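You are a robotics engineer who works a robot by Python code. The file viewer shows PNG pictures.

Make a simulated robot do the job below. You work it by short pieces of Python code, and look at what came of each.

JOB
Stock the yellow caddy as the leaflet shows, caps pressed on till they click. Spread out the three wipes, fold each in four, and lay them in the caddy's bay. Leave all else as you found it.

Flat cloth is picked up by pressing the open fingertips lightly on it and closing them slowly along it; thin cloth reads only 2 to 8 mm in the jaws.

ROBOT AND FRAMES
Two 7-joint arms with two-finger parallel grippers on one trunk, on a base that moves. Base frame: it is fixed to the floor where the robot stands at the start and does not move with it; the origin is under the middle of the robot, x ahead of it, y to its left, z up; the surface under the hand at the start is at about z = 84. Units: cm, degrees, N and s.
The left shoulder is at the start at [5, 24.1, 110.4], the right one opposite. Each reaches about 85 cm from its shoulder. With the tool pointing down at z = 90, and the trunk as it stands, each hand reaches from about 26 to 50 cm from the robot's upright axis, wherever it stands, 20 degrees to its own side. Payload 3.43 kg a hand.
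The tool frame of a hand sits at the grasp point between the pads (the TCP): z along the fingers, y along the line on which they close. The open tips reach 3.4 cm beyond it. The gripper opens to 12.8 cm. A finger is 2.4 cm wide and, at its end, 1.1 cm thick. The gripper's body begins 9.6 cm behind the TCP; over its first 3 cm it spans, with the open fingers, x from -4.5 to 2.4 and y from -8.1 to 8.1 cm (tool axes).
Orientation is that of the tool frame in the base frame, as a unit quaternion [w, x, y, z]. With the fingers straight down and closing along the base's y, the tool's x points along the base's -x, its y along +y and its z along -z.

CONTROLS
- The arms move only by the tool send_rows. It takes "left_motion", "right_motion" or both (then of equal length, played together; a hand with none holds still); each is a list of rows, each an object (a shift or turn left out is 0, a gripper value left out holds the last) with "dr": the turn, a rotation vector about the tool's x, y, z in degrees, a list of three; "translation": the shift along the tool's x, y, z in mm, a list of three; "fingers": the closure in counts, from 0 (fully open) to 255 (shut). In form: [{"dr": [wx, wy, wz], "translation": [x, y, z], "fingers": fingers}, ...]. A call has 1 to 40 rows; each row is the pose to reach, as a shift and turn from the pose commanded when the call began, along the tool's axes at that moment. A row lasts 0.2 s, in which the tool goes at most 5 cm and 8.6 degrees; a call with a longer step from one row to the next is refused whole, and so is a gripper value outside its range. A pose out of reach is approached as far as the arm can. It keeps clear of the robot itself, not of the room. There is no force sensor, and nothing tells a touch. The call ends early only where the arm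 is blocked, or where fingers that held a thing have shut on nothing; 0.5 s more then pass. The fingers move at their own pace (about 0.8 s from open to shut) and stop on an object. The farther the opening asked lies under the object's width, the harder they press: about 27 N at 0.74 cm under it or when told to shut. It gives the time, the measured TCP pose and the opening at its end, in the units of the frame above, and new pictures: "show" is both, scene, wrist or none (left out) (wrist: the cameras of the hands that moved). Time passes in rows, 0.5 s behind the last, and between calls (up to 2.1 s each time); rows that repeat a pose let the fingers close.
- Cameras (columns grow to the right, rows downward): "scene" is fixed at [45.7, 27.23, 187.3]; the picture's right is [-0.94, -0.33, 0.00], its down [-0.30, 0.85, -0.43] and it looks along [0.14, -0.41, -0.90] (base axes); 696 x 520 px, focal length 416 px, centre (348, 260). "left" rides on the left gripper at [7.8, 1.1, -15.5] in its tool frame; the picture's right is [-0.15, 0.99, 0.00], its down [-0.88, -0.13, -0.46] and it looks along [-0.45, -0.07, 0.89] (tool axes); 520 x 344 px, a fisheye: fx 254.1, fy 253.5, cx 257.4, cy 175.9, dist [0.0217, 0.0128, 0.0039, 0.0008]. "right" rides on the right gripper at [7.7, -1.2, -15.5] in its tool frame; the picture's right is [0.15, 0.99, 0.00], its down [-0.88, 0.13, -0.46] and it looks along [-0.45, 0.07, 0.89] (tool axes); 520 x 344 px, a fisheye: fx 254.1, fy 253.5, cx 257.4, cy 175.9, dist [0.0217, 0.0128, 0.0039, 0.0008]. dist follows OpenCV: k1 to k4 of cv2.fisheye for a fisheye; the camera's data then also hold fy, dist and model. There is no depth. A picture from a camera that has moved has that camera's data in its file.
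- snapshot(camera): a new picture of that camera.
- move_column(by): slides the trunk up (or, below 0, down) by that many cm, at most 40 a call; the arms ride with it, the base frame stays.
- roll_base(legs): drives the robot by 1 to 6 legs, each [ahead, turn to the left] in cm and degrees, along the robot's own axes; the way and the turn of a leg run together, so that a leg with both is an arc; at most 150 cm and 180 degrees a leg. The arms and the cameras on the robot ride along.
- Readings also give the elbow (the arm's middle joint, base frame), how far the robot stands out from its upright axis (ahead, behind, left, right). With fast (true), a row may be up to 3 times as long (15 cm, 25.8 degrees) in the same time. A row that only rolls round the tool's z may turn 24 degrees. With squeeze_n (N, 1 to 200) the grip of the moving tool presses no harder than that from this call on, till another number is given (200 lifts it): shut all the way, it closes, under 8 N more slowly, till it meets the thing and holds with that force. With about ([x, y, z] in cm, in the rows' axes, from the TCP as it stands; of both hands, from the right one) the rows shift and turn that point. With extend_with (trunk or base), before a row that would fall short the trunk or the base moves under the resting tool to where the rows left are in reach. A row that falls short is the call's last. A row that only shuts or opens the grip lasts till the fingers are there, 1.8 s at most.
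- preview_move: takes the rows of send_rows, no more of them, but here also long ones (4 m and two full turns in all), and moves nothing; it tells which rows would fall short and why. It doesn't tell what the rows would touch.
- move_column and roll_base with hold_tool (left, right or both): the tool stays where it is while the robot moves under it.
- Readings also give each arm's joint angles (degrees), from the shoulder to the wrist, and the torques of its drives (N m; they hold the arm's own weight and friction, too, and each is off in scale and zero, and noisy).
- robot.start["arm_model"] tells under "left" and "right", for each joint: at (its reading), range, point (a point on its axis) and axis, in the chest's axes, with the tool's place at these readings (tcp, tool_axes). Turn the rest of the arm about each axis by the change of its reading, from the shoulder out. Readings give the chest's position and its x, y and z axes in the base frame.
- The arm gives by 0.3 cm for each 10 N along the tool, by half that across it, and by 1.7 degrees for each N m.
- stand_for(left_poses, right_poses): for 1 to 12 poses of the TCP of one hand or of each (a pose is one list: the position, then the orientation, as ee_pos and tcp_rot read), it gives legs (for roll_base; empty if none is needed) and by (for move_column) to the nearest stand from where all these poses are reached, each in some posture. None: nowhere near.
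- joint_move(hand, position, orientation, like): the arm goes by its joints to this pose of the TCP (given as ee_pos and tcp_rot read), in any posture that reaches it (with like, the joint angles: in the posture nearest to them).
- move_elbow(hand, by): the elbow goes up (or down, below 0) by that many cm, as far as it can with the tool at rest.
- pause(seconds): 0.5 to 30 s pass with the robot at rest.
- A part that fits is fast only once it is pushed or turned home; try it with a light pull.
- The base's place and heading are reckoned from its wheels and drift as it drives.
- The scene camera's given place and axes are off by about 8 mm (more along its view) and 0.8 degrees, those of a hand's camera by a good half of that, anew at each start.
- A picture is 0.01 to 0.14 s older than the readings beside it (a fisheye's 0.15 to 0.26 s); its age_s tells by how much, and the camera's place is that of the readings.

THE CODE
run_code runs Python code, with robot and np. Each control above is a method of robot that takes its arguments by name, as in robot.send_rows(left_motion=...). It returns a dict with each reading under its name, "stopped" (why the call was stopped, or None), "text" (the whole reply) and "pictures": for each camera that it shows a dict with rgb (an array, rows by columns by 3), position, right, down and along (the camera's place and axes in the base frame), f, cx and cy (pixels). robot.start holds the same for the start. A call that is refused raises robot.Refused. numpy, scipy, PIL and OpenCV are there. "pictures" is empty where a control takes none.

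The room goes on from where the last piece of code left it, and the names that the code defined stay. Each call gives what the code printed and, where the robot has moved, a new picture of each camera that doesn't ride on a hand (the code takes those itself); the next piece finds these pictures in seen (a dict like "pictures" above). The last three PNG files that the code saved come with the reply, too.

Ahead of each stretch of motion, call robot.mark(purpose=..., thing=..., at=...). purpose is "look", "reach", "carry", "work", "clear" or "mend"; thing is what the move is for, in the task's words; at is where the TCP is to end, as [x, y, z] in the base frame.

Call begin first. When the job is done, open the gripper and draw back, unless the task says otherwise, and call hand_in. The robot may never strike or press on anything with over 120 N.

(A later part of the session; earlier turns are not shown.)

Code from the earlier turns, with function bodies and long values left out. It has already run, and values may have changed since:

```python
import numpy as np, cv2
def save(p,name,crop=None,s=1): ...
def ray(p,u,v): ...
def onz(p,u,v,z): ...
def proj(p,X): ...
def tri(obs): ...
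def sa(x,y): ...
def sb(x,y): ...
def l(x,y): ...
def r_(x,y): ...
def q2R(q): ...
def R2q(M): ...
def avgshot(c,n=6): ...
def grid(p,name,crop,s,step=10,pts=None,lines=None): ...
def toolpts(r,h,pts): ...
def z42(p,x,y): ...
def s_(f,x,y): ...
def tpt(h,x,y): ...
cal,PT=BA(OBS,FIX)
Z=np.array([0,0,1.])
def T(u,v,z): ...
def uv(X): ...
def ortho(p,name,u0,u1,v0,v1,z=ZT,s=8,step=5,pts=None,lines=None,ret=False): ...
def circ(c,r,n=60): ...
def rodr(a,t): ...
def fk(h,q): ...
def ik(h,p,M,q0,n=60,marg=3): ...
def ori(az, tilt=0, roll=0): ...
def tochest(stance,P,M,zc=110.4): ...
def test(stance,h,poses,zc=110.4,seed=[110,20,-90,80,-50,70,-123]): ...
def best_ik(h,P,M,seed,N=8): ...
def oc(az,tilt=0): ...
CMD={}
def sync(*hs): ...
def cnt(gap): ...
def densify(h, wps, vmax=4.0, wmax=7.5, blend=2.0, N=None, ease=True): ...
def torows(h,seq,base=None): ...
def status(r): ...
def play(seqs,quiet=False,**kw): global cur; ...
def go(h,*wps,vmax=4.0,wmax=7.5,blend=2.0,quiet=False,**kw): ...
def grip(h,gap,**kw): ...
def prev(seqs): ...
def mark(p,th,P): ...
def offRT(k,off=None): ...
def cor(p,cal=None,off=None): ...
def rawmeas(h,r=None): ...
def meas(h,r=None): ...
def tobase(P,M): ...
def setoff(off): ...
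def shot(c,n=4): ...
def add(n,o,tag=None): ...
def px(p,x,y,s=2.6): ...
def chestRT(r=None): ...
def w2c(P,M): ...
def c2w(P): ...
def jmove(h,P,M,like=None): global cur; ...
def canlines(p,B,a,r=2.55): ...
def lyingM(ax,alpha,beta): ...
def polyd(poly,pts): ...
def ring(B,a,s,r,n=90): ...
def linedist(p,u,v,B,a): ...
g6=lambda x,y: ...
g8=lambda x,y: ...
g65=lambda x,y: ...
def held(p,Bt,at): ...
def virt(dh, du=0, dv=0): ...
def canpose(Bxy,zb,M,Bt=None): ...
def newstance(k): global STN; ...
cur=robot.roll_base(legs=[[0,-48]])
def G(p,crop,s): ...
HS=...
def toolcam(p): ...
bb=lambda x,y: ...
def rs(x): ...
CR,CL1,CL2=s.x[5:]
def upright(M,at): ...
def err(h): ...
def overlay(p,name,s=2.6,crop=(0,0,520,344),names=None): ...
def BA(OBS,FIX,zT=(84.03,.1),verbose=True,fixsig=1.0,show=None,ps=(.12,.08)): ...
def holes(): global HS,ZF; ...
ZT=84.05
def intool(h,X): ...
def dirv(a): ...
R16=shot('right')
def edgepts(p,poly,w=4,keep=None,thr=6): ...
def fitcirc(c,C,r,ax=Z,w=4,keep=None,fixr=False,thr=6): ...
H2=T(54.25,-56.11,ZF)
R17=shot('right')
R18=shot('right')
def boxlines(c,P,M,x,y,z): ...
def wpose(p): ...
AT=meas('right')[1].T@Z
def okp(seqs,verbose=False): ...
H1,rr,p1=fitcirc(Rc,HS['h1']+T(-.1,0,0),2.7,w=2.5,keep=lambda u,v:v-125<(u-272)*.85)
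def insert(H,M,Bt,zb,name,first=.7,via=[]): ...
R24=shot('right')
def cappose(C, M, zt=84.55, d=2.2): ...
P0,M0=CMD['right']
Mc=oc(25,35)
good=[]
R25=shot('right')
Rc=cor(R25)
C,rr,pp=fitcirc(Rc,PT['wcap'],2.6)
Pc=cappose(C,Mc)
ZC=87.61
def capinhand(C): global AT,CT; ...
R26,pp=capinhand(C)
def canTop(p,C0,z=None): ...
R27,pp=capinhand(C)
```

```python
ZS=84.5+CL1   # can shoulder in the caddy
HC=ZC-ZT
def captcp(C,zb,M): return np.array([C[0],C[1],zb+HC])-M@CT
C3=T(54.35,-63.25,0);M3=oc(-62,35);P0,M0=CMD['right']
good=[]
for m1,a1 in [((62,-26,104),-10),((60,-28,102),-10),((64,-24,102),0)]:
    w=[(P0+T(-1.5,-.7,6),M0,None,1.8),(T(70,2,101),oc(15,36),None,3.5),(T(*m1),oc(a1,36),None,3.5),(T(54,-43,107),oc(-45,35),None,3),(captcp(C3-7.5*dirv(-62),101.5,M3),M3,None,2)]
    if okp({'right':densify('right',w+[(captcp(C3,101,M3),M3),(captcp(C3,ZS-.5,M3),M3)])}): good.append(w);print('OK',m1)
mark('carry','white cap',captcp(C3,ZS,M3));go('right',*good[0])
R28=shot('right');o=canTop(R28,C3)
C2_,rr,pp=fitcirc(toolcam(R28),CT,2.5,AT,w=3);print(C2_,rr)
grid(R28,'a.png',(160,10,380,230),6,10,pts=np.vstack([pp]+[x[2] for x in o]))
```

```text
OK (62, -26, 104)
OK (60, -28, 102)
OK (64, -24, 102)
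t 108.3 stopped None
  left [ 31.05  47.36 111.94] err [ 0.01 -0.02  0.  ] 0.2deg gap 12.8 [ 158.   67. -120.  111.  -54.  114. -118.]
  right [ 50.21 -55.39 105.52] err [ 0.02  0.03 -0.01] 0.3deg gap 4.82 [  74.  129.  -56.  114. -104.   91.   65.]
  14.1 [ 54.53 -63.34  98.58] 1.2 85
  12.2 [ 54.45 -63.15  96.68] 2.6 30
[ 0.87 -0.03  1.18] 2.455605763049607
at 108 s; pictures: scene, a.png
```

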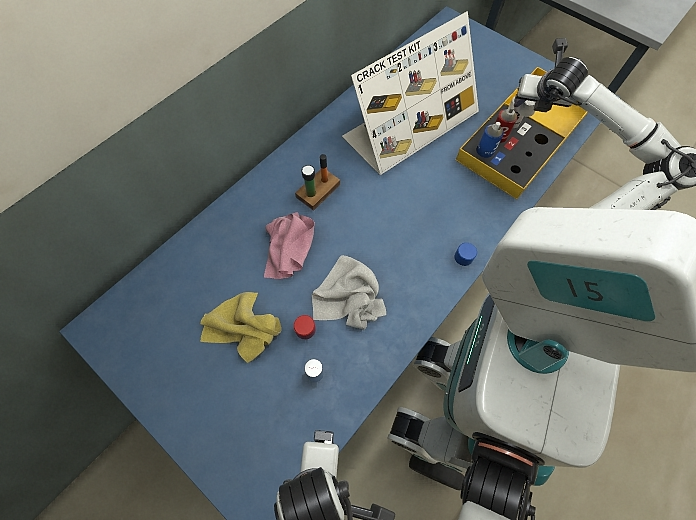

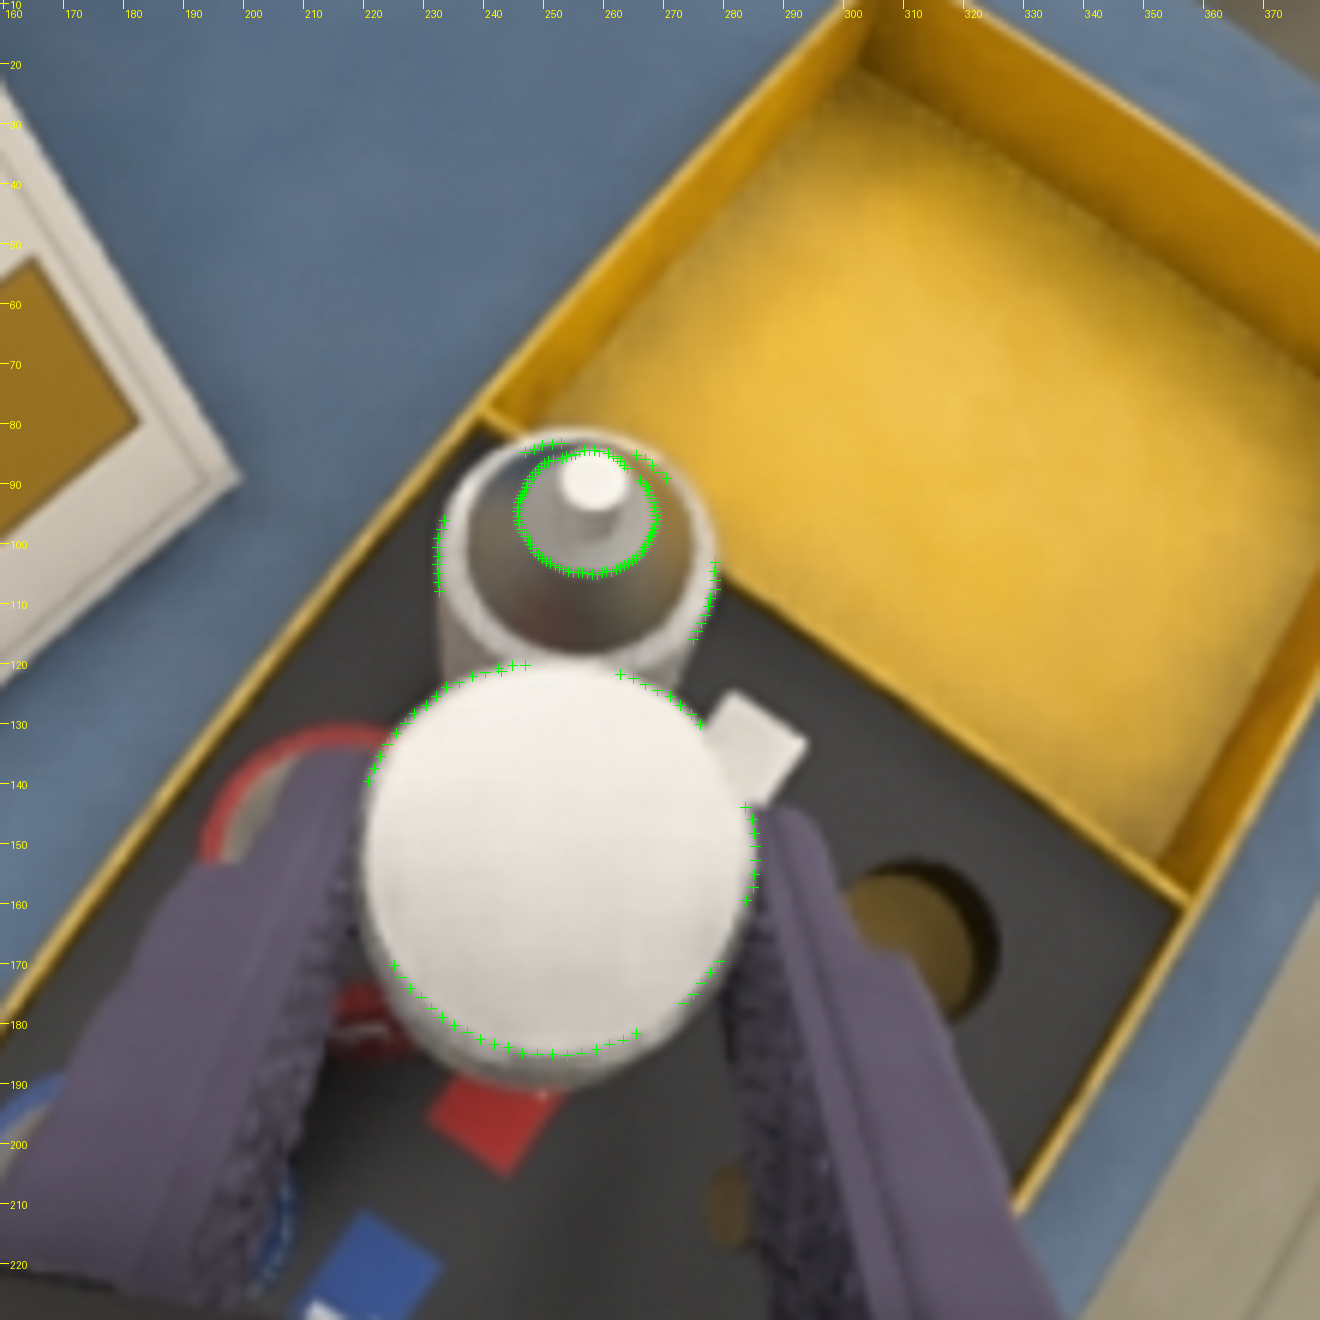

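```python
CT=np.array([.84,-.03,1.16]);C3=T(54.45,-63.28,0)
mark('work','white cap',captcp(C3,ZS,M3))
go('right',(captcp(C3,101,M3),M3,None,1.6),(captcp(C3,98.5,M3),M3,None,.8),(captcp(C3,ZS-.35,M3),M3,None,.45));print(cur['right_joint torques'])
R29=shot('right')
C2_,rr,pp=fitcirc(toolcam(R29),CT,2.5,AT,w=4);print(C2_,rr)
grid(R29,'a.png',(160,70,380,250),6,10,lines=[proj(toolcam(R29),ring(CT,AT,0,2.46))])
S5=shot('scene');grid(S5,'b.png',(470,60,570,170),10,10)
```

```text
t 111.5 stopped None
  left [ 31.01  47.41 111.9 ] err [-0.03  0.03 -0.04] 0.1deg gap 12.8 [ 158.   67. -120.  111.  -54.  114. -118.]
  right [ 53.73 -62.07 100.71] err [-0.06  0.03  0.35] 0.3deg gap 5.01 [  74.  124.  -67.  100. -110.   80.   59.]
[-1.35, 3.21, 4.44, -0.57, 0.44, -0.17, -0.11]
[ 1.06 -0.02  1.31] 2.5530599991860723
at 112 s; pictures: scene, a.png, b.png
```

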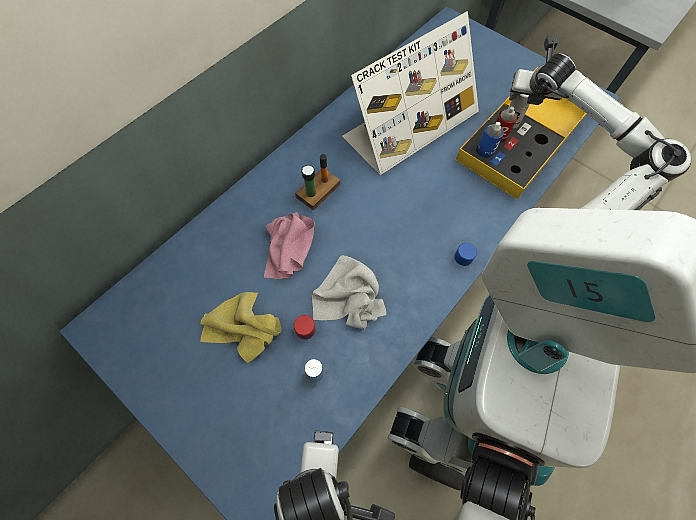

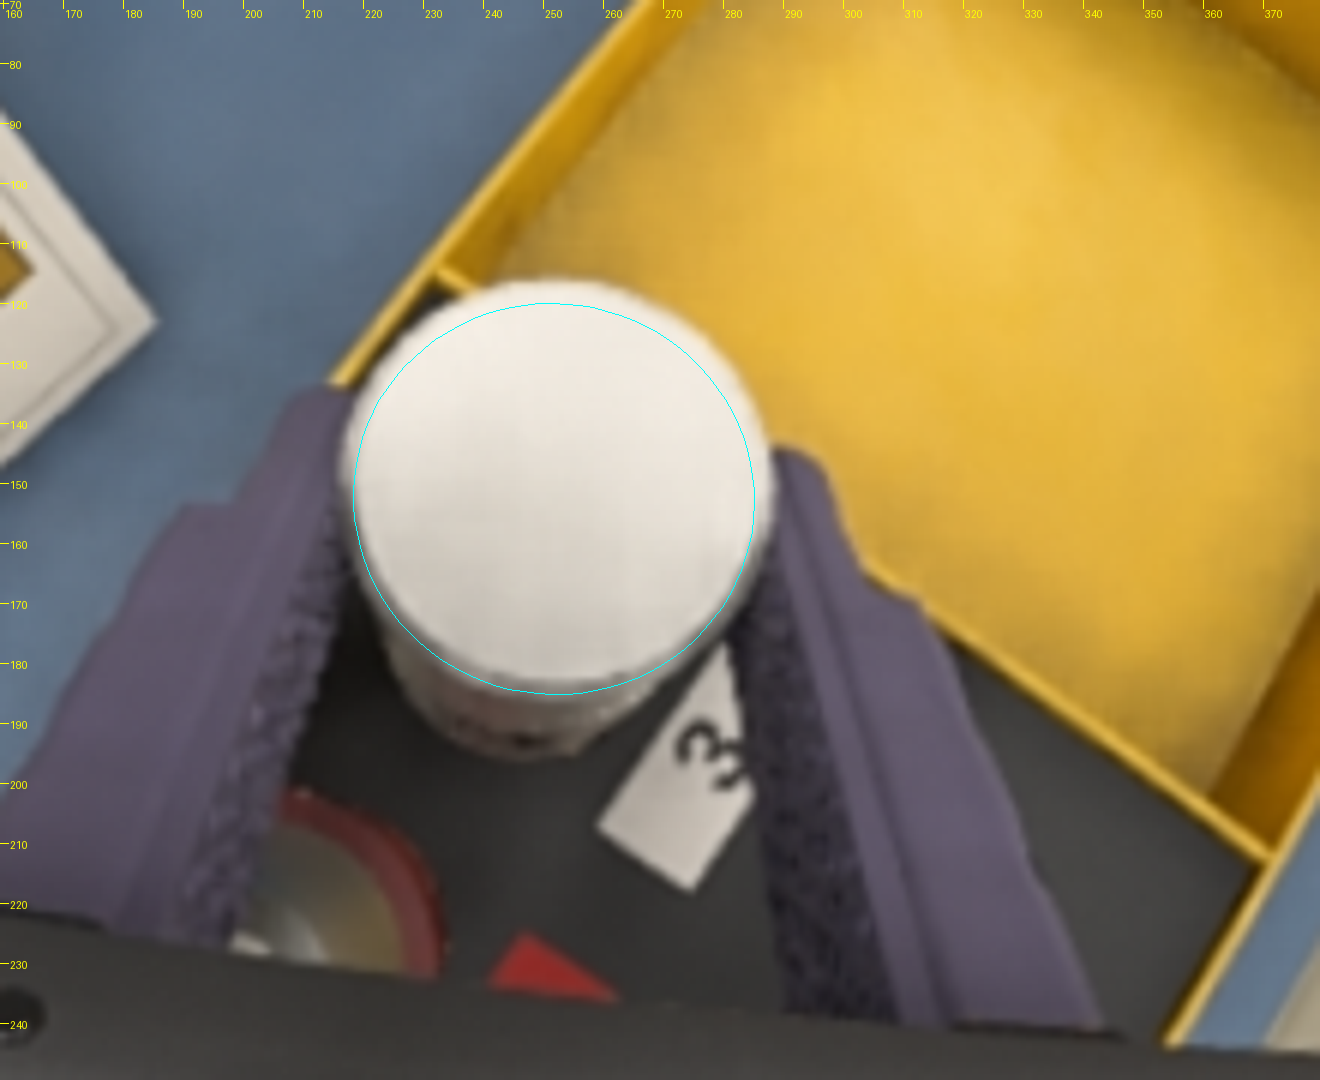

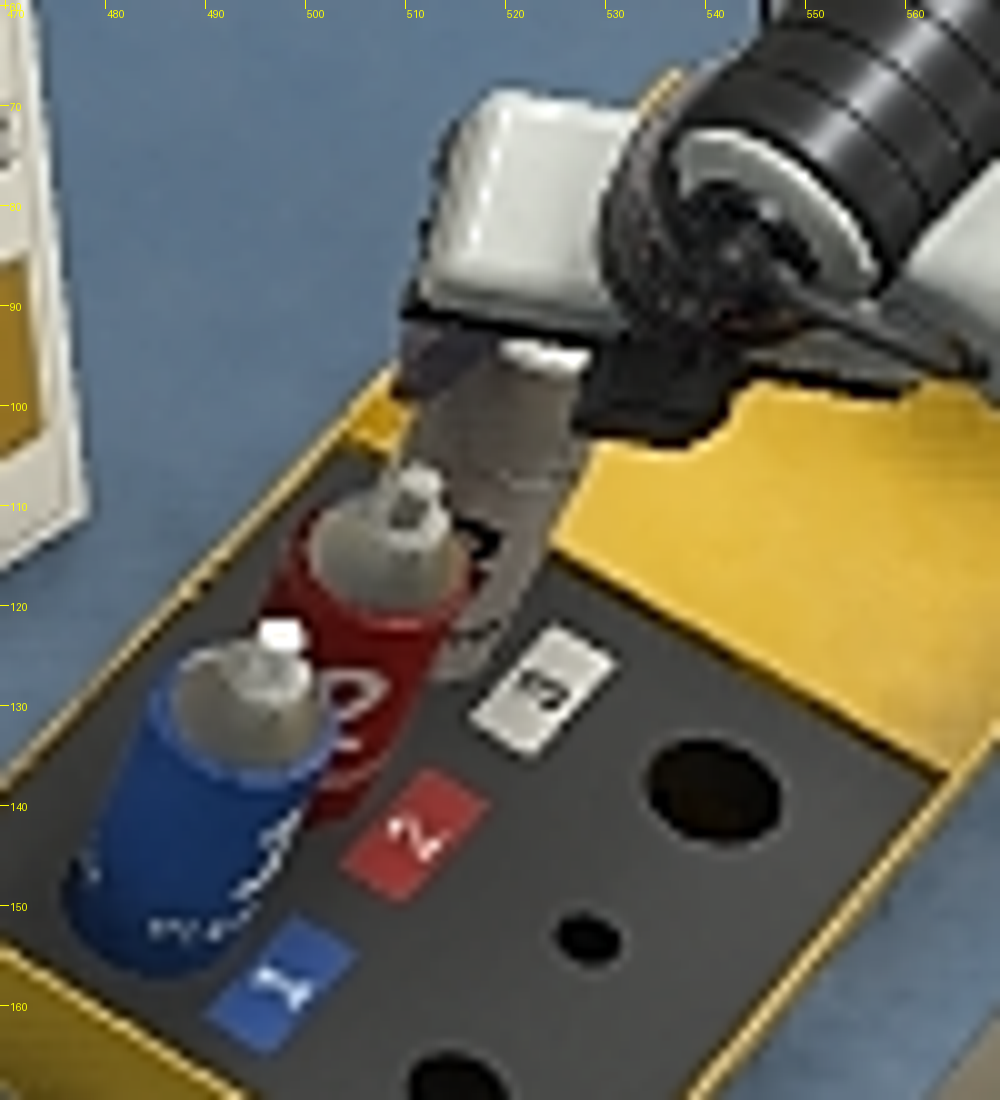

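```python
def capfit(p,CT,AT):
    # free fit of the cap's top in the tool frame: far and near edge give its height
    tc=toolcam(p);C,rr,pp=fitcirc(tc,CT,2.5,AT,w=4);return C,rr,pp
P0,M0=CMD['right']
grip('right',0,squeeze_n=20)
go('right',(P0-Z*.85+.13*dirv(-62),M0,None,.25));print(cur['right_joint torques'])
R30=shot('right');C2_,rr,pp=capfit(R30,CT,AT);print(C2_,rr)
grid(R30,'a.png',(160,70,380,250),6,10,lines=[proj(toolcam(R30),ring(CT,AT,0,2.46))])
S6=shot('scene');grid(S6,'b.png',(470,60,570,170),10,10)
```

```text
t 112.2 stopped None
  left [ 31.01  47.42 111.92] err [-0.04  0.04 -0.02] 0.2deg gap 12.8 [ 158.   67. -120.  111.  -54.  114. -118.]
  right [ 53.73 -62.06 100.7 ] err [-0.06  0.04  0.34] 0.3deg gap 4.98 [  74.  124.  -67.  100. -110.   80.   59.]
t 113.5 stopped None
  left [ 30.93  47.53 111.87] err [-0.11  0.15 -0.07] 0.3deg gap 12.8 [ 158.   67. -120.  111.  -54.  114. -118.]
  right [ 53.7  -62.09 100.57] err [-0.15  0.12  1.06] 0.7deg gap 4.98 [  74.  124.  -67.  100. -110.   79.   60.]
[-3.49, 0.65, -0.07, 0.51, 1.91, 0.24, 0.07]
[ 0.96 -0.02  1.24] 2.6774674561392717
at 114 s; pictures: scene, a.png, b.png
```

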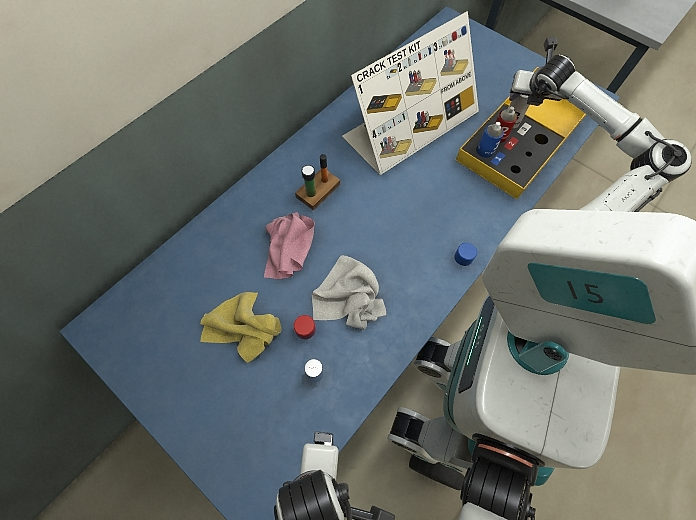

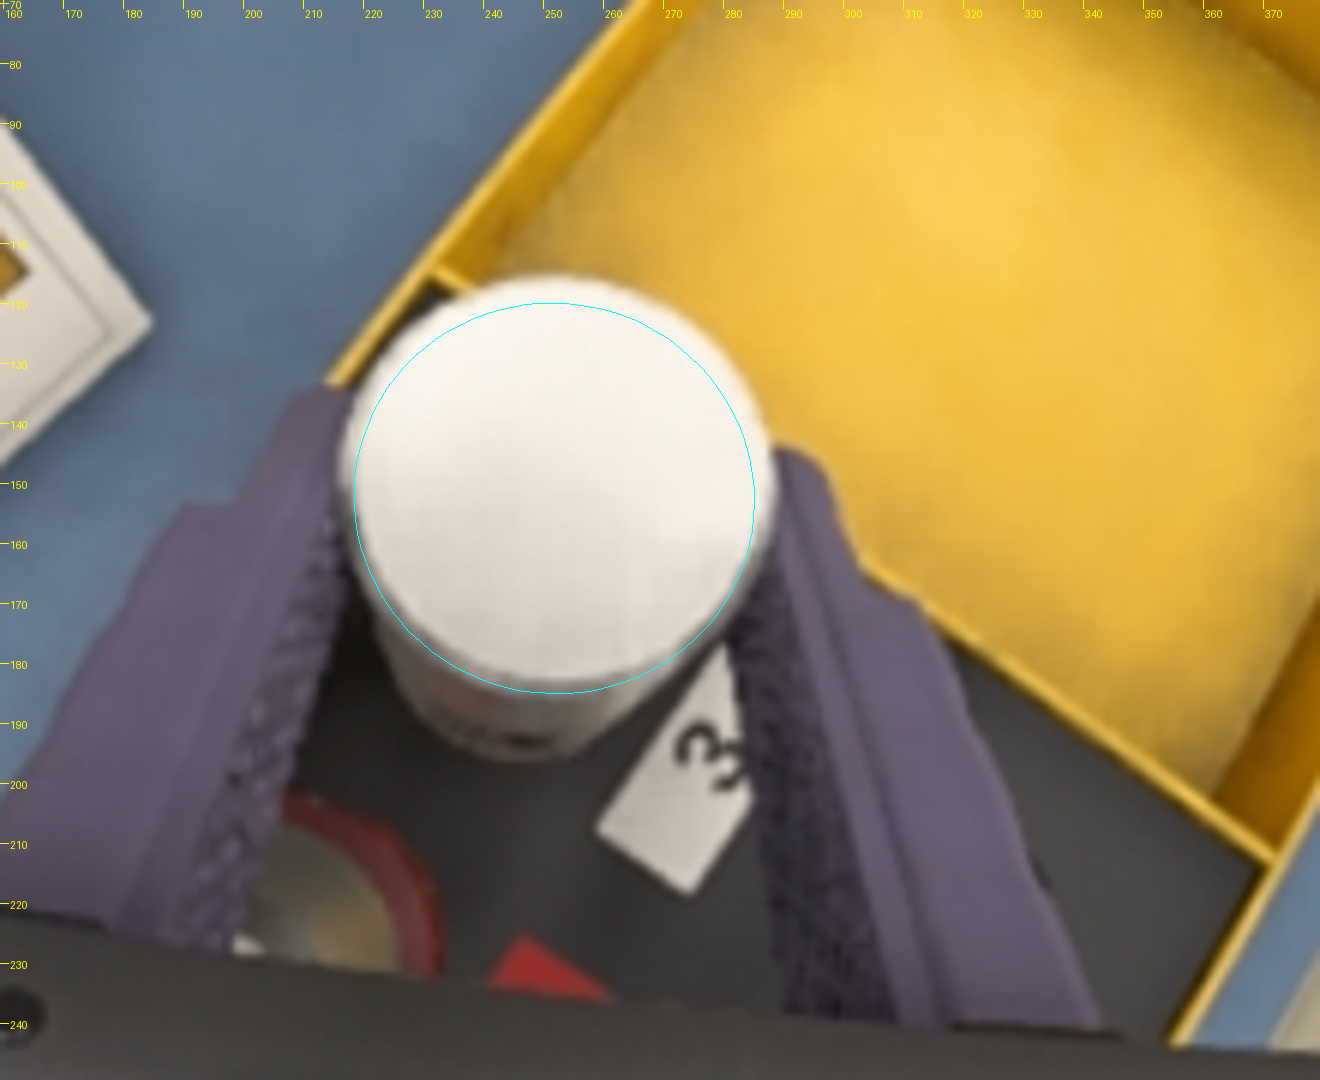

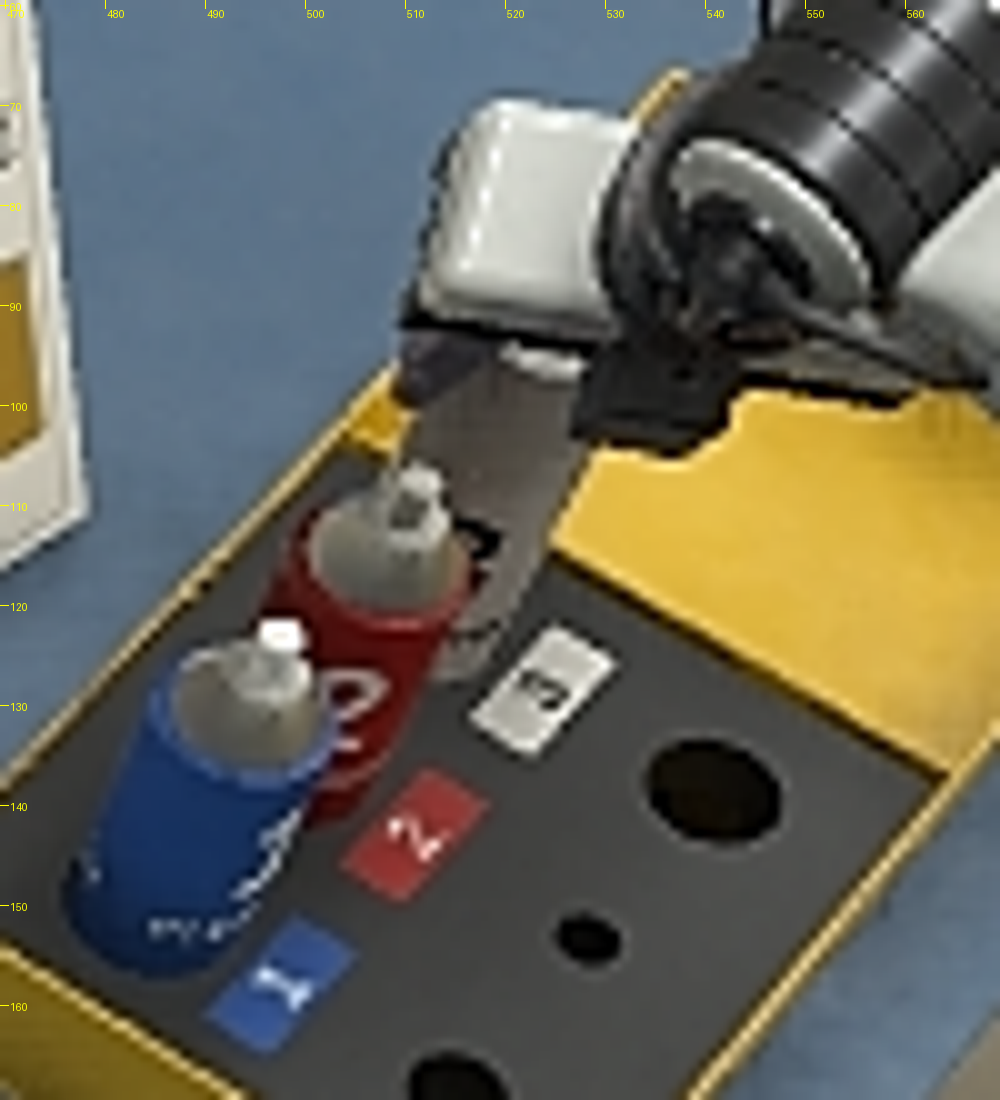

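```python
Pn=P0+Z*.25
go('right',(Pn+Z*1.0,M0,None,.7),squeeze_n=10);print(cur['right_joint torques'])
R31=shot('right');S7=shot('scene')
grid(R31,'a.png',(160,70,380,250),6,10,lines=[proj(toolcam(R30),ring(CT,AT,0,2.46))]);grid(S7,'b.png',(470,60,570,170),10,10)
```

```text
t 114.8 stopped None
  left [ 31.07  47.34 111.99] err [ 0.02 -0.05  0.05] 0.2deg gap 12.8 [ 158.   67. -120.  111.  -54.  114. -118.]
  right [ 53.81 -62.19 101.51] err [ 0.03 -0.09 -0.1 ] 0.3deg gap 5.01 [  73.  124.  -64.   99. -108.   81.   58.]
[0.08, 3.52, 8.0, -0.88, -0.56, -0.65, -0.03]
at 115 s; pictures: scene, a.png, b.png
```

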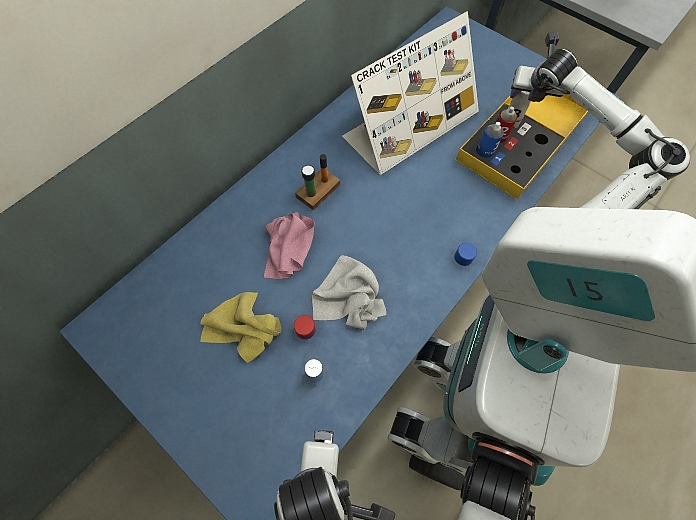

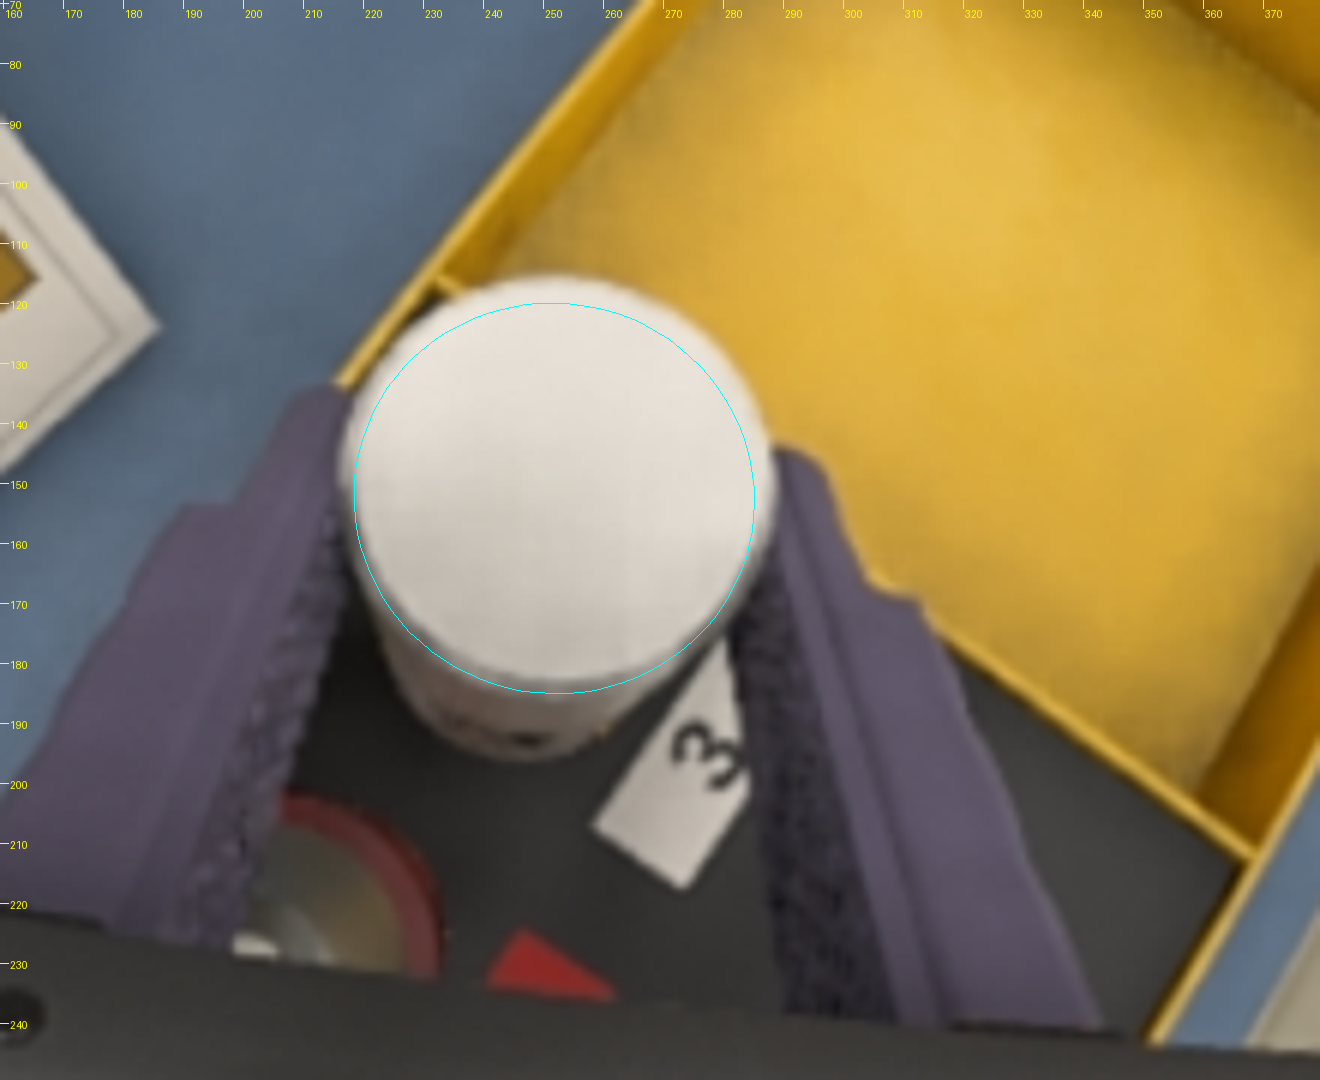

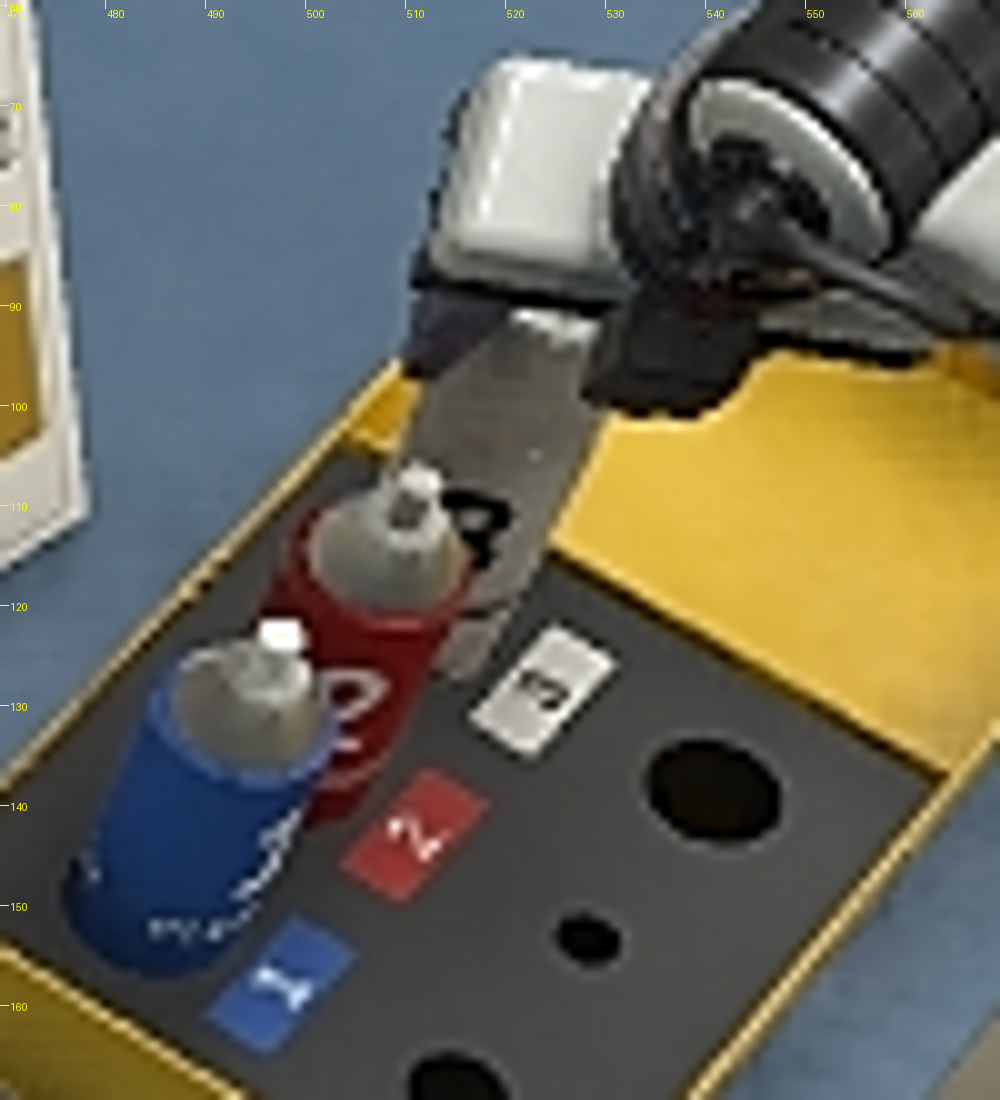

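```python
mark('clear','white cap',Pn+Z*6)
go('right',(Pn+Z*.05,M0,None,.7),quiet=True);grip('right',7,quiet=True)
R32=shot('right')
P0,M0=CMD['right'];Mc=oc(66,18);Pc=cappose(PT['rcap'],Mc)
good=[]
for m1,a1,t1 in [((56,-28,103),-20,36),((58,-30,102),-10,36),((56,-28,101),0,36)]:
  for m2,a2,t2 in [((60,0,99),35,28),((62,-5,100),20,34)]:
    w=[(P0-5*M0[:,2]+Z*2,M0,None,2),(T(50,-48,107),oc(-45,35),None,3),(T(*m1),oc(a1,t1),None,3.5),(T(*m2),oc(a2,t2),8.5,3.5),(Pc-8*Mc[:,2],Mc,8.5,2.5)]
    if okp({'right':densify('right',w+[(Pc,Mc)])}): good.append(w);print('OK',m1,m2)
mark('reach','red cap',Pc);go('right',*good[0])
R33=shot('right');Rc=cor(R33)
C,rr,pp=fitcirc(Rc,PT['rcap'],2.6);print(uv(C),rr,uv(PT['rcap']))
grid(R33,'a.png',(120,30,400,260),4.5,10,pts=pp)
S8=shot('scene');grid(S8,'b.png',(470,70,570,170),10,10)
```

```text
OK (56, -28, 103) (60, 0, 99)
OK (56, -28, 103) (62, -5, 100)
OK (58, -30, 102) (60, 0, 99)
OK (58, -30, 102) (62, -5, 100)
OK (56, -28, 101) (60, 0, 99)
OK (56, -28, 101) (62, -5, 100)
t 123.6 stopped None
  left [ 31.05  47.36 111.95] err [ 0.01 -0.02  0.01] 0.2deg gap 12.8 [ 158.   67. -120.  111.  -54.  114. -118.]
  right [56.79 23.19 95.82] err [-0.05  0.01  0.06] 0.2deg gap 8.51 [  82.   12.  -65.   92. -107.   98.   27.]
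[57.95 25.96 87.61] 2.484178589648858 [58.13 26.05 87.61]
at 124 s; pictures: scene, a.png, b.png
```

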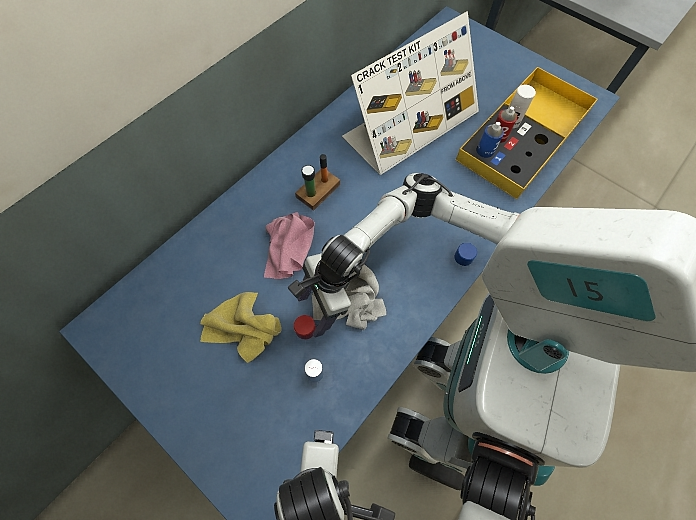

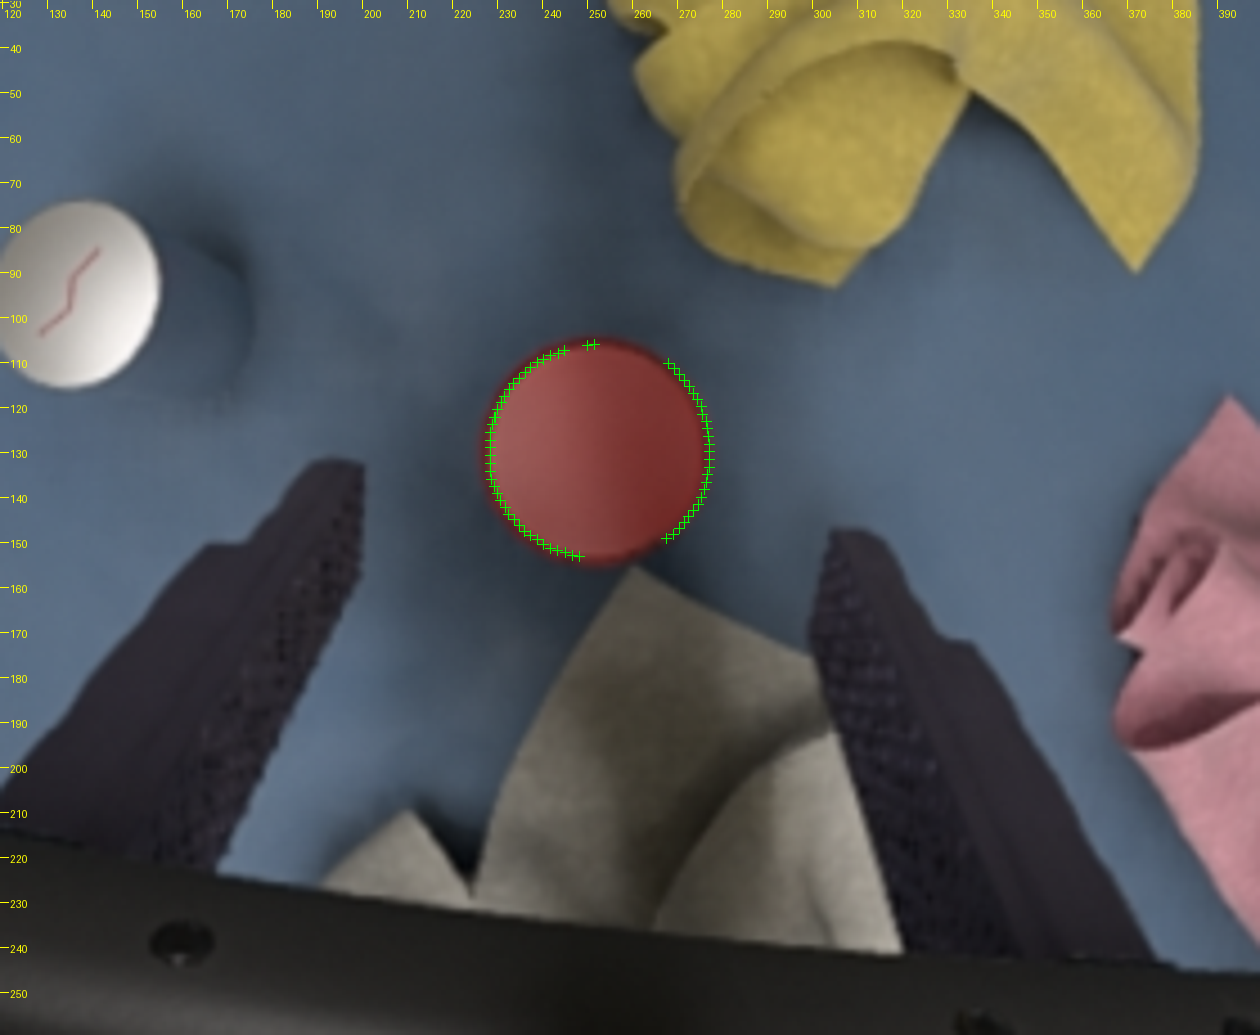

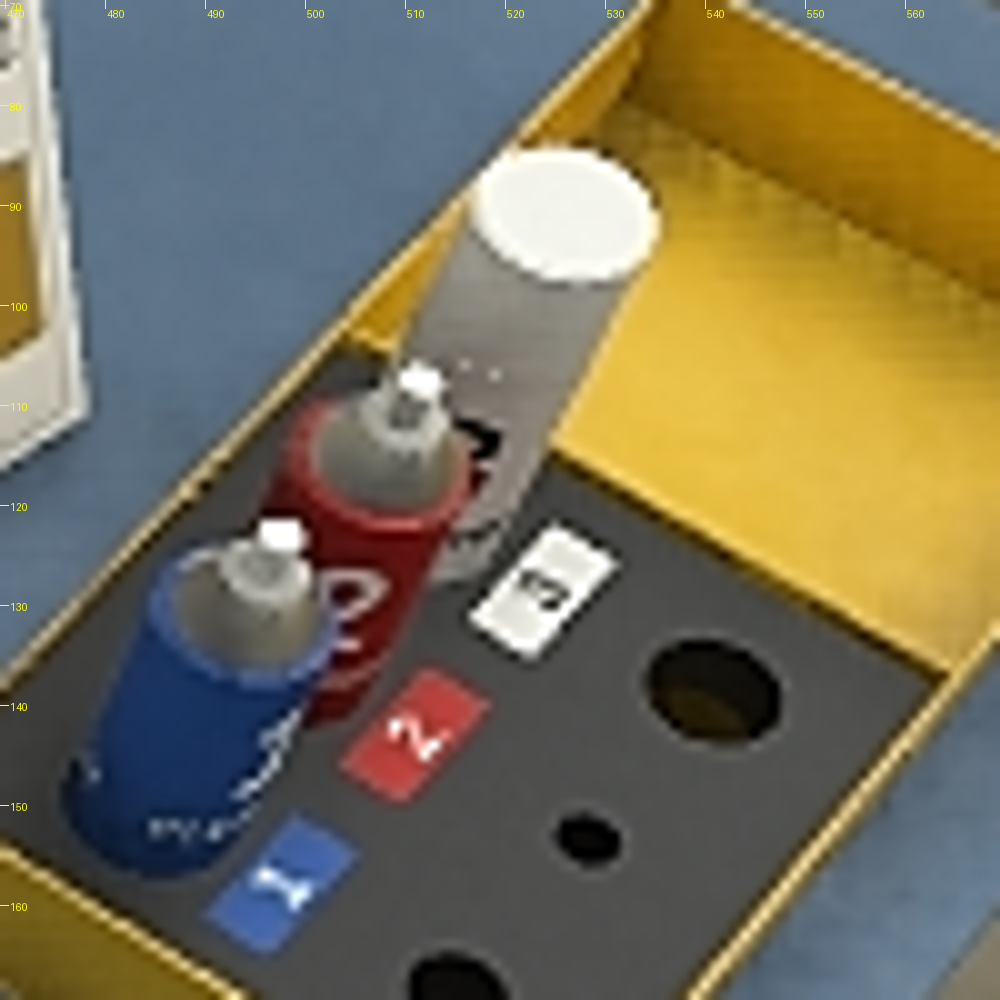

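```python
add('rcap',(R33,*proj(Rc,C)));add('jar',(R33,120+76/4.5-.5,30+294/4.5-.5))
Pc=cappose(C,Mc,84.7)
go('right',(Pc-3.5*Mc[:,2],Mc,8,1.4),(Pc,Mc,6.6,1.0),quiet=True)
grip('right',0,squeeze_n=7)
R34,pp=capinhand(C)
C2=T(54.22,-55.9,0);M2=oc(-62,18);P0,M0=CMD['right']
good=[]
for m2,a2,t2,m1,a1,t1 in [((60,0,100),35,25,(60,-26,104),-10,28),((60,0,99),35,28,(58,-28,102),-10,36),((62,-5,100),20,34,(60,-28,102),-10,36)]:
    w=[(P0+Z*6,M0,None,1.8),(T(*m2),oc(a2,t2),None,3.5),(T(*m1),oc(a1,t1),None,3.5),(T(53,-41,106.5),oc(-45,20),None,3),(captcp(C2-7*dirv(-62),101.5,M2),M2,None,2)]
    if okp({'right':densify('right',w+[(captcp(C2,101,M2),M2),(captcp(C2,ZS-1,M2),M2)])}): good.append(w);print('OK',m1)
mark('carry','red cap',captcp(C2,ZS,M2));go('right',*good[0])
R35=shot('right');o=canTop(R35,C2)
C2_,rr,pp=fitcirc(toolcam(R35),CT,2.5,AT,w=3);print(C2_,rr)
grid(R35,'a.png',(160,10,380,230),6,10,pts=np.vstack([pp]+[x[2] for x in o]))
```

```text
t 127.4 stopped None
  left [ 31.05  47.36 111.94] err [ 0.01 -0.02  0.  ] 0.2deg gap 12.8 [ 158.   67. -120.  111.  -54.  114. -118.]
  right [57.64 25.38 88.41] err [-0.04  0.04  0.11] 0.2deg gap 5.04 [  76.   10.  -71.   88. -113.   90.   24.]
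cap top in tool [ 0.36 -0.01  0.96] expected [0.38 0.05 0.96] r 2.4651482782677565 51
OK (60, -26, 104)
OK (58, -28, 102)
OK (60, -28, 102)
t 133.8 stopped None
  left [ 31.06  47.37 111.94] err [ 0.02 -0.01  0.  ] 0.2deg gap 12.8 [ 158.   67. -120.  111.  -54.  114. -118.]
  right [ 50.67 -49.15 105.78] err [ 0.04  0.01 -0.08] 0.3deg gap 5.01 [ 60. 126. -44. 107. -84.  98.  68.]
  14.1 [ 54.1  -56.12  98.58] 1.21 90
  12.2 [ 54.12 -56.17  96.68] 2.61 84
[ 0.28 -0.01  0.93] 2.3888945165788065
at 134 s; pictures: scene, a.png
```

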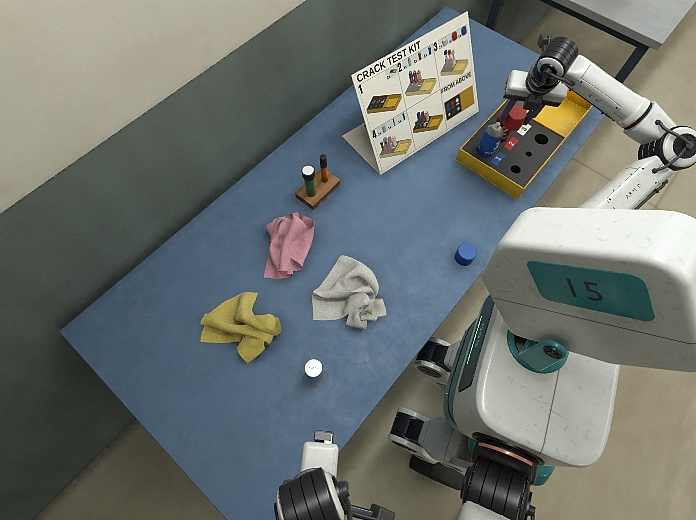

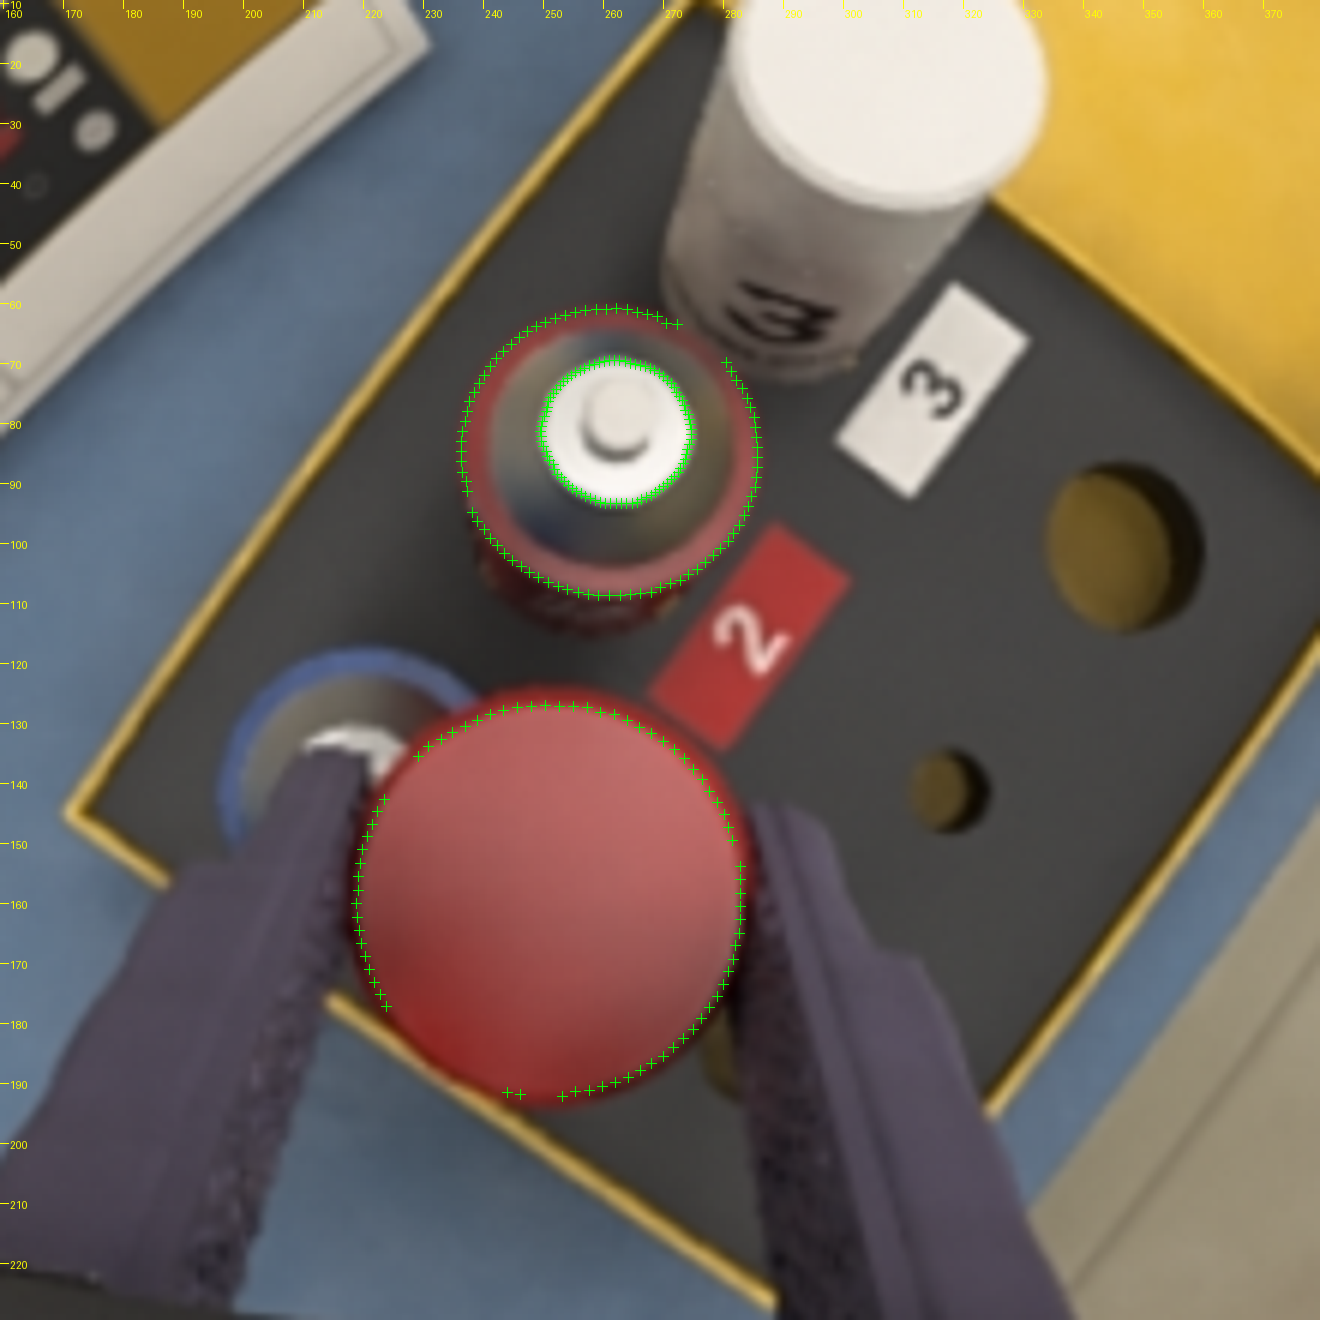

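```python
CT=np.array([.35,-.02,.95]);C2=T(54.13,-56.09,0)
def capon(C,M,name,az):
    mark('work',name,captcp(C,ZS,M))
    go('right',(captcp(C,101,M),M,None,1.6),(captcp(C,98.5,M),M,None,.8),(captcp(C,ZS+.2,M),M,None,.45),quiet=True);print('touch',uv(err('right')),cur['right_finger_gap'])
    P=captcp(C,ZS-.9,M)+.1*dirv(az)
    play({'right':[(CMD['right'][0],M,255)]+densify('right',[(P,M,None,.25)])},quiet=True,squeeze_n=20);print('press',uv(err('right')),uv(meas('right')[0]),cur['right_finger_gap'],cur['right_joint torques'])
    return shot('right'),shot('scene')
Ra,Sa=capon(C2,M2,'red cap',-62)
grid(Ra,'a.png',(160,70,380,250),6,10,lines=[proj(toolcam(Ra),ring(CT,AT,0,2.46))]);grid(Sa,'b.png',(470,70,570,170),10,10)
```

```text
touch [0.05 0.1  0.37] 5.12
press [0.01 0.13 0.88] [ 53.87 -55.51 101.01] 5.1 [-2.95, 3.22, 1.1, -1.07, 0.54, 0.57, 0.02]
at 138 s; pictures: scene, a.png, b.png
```

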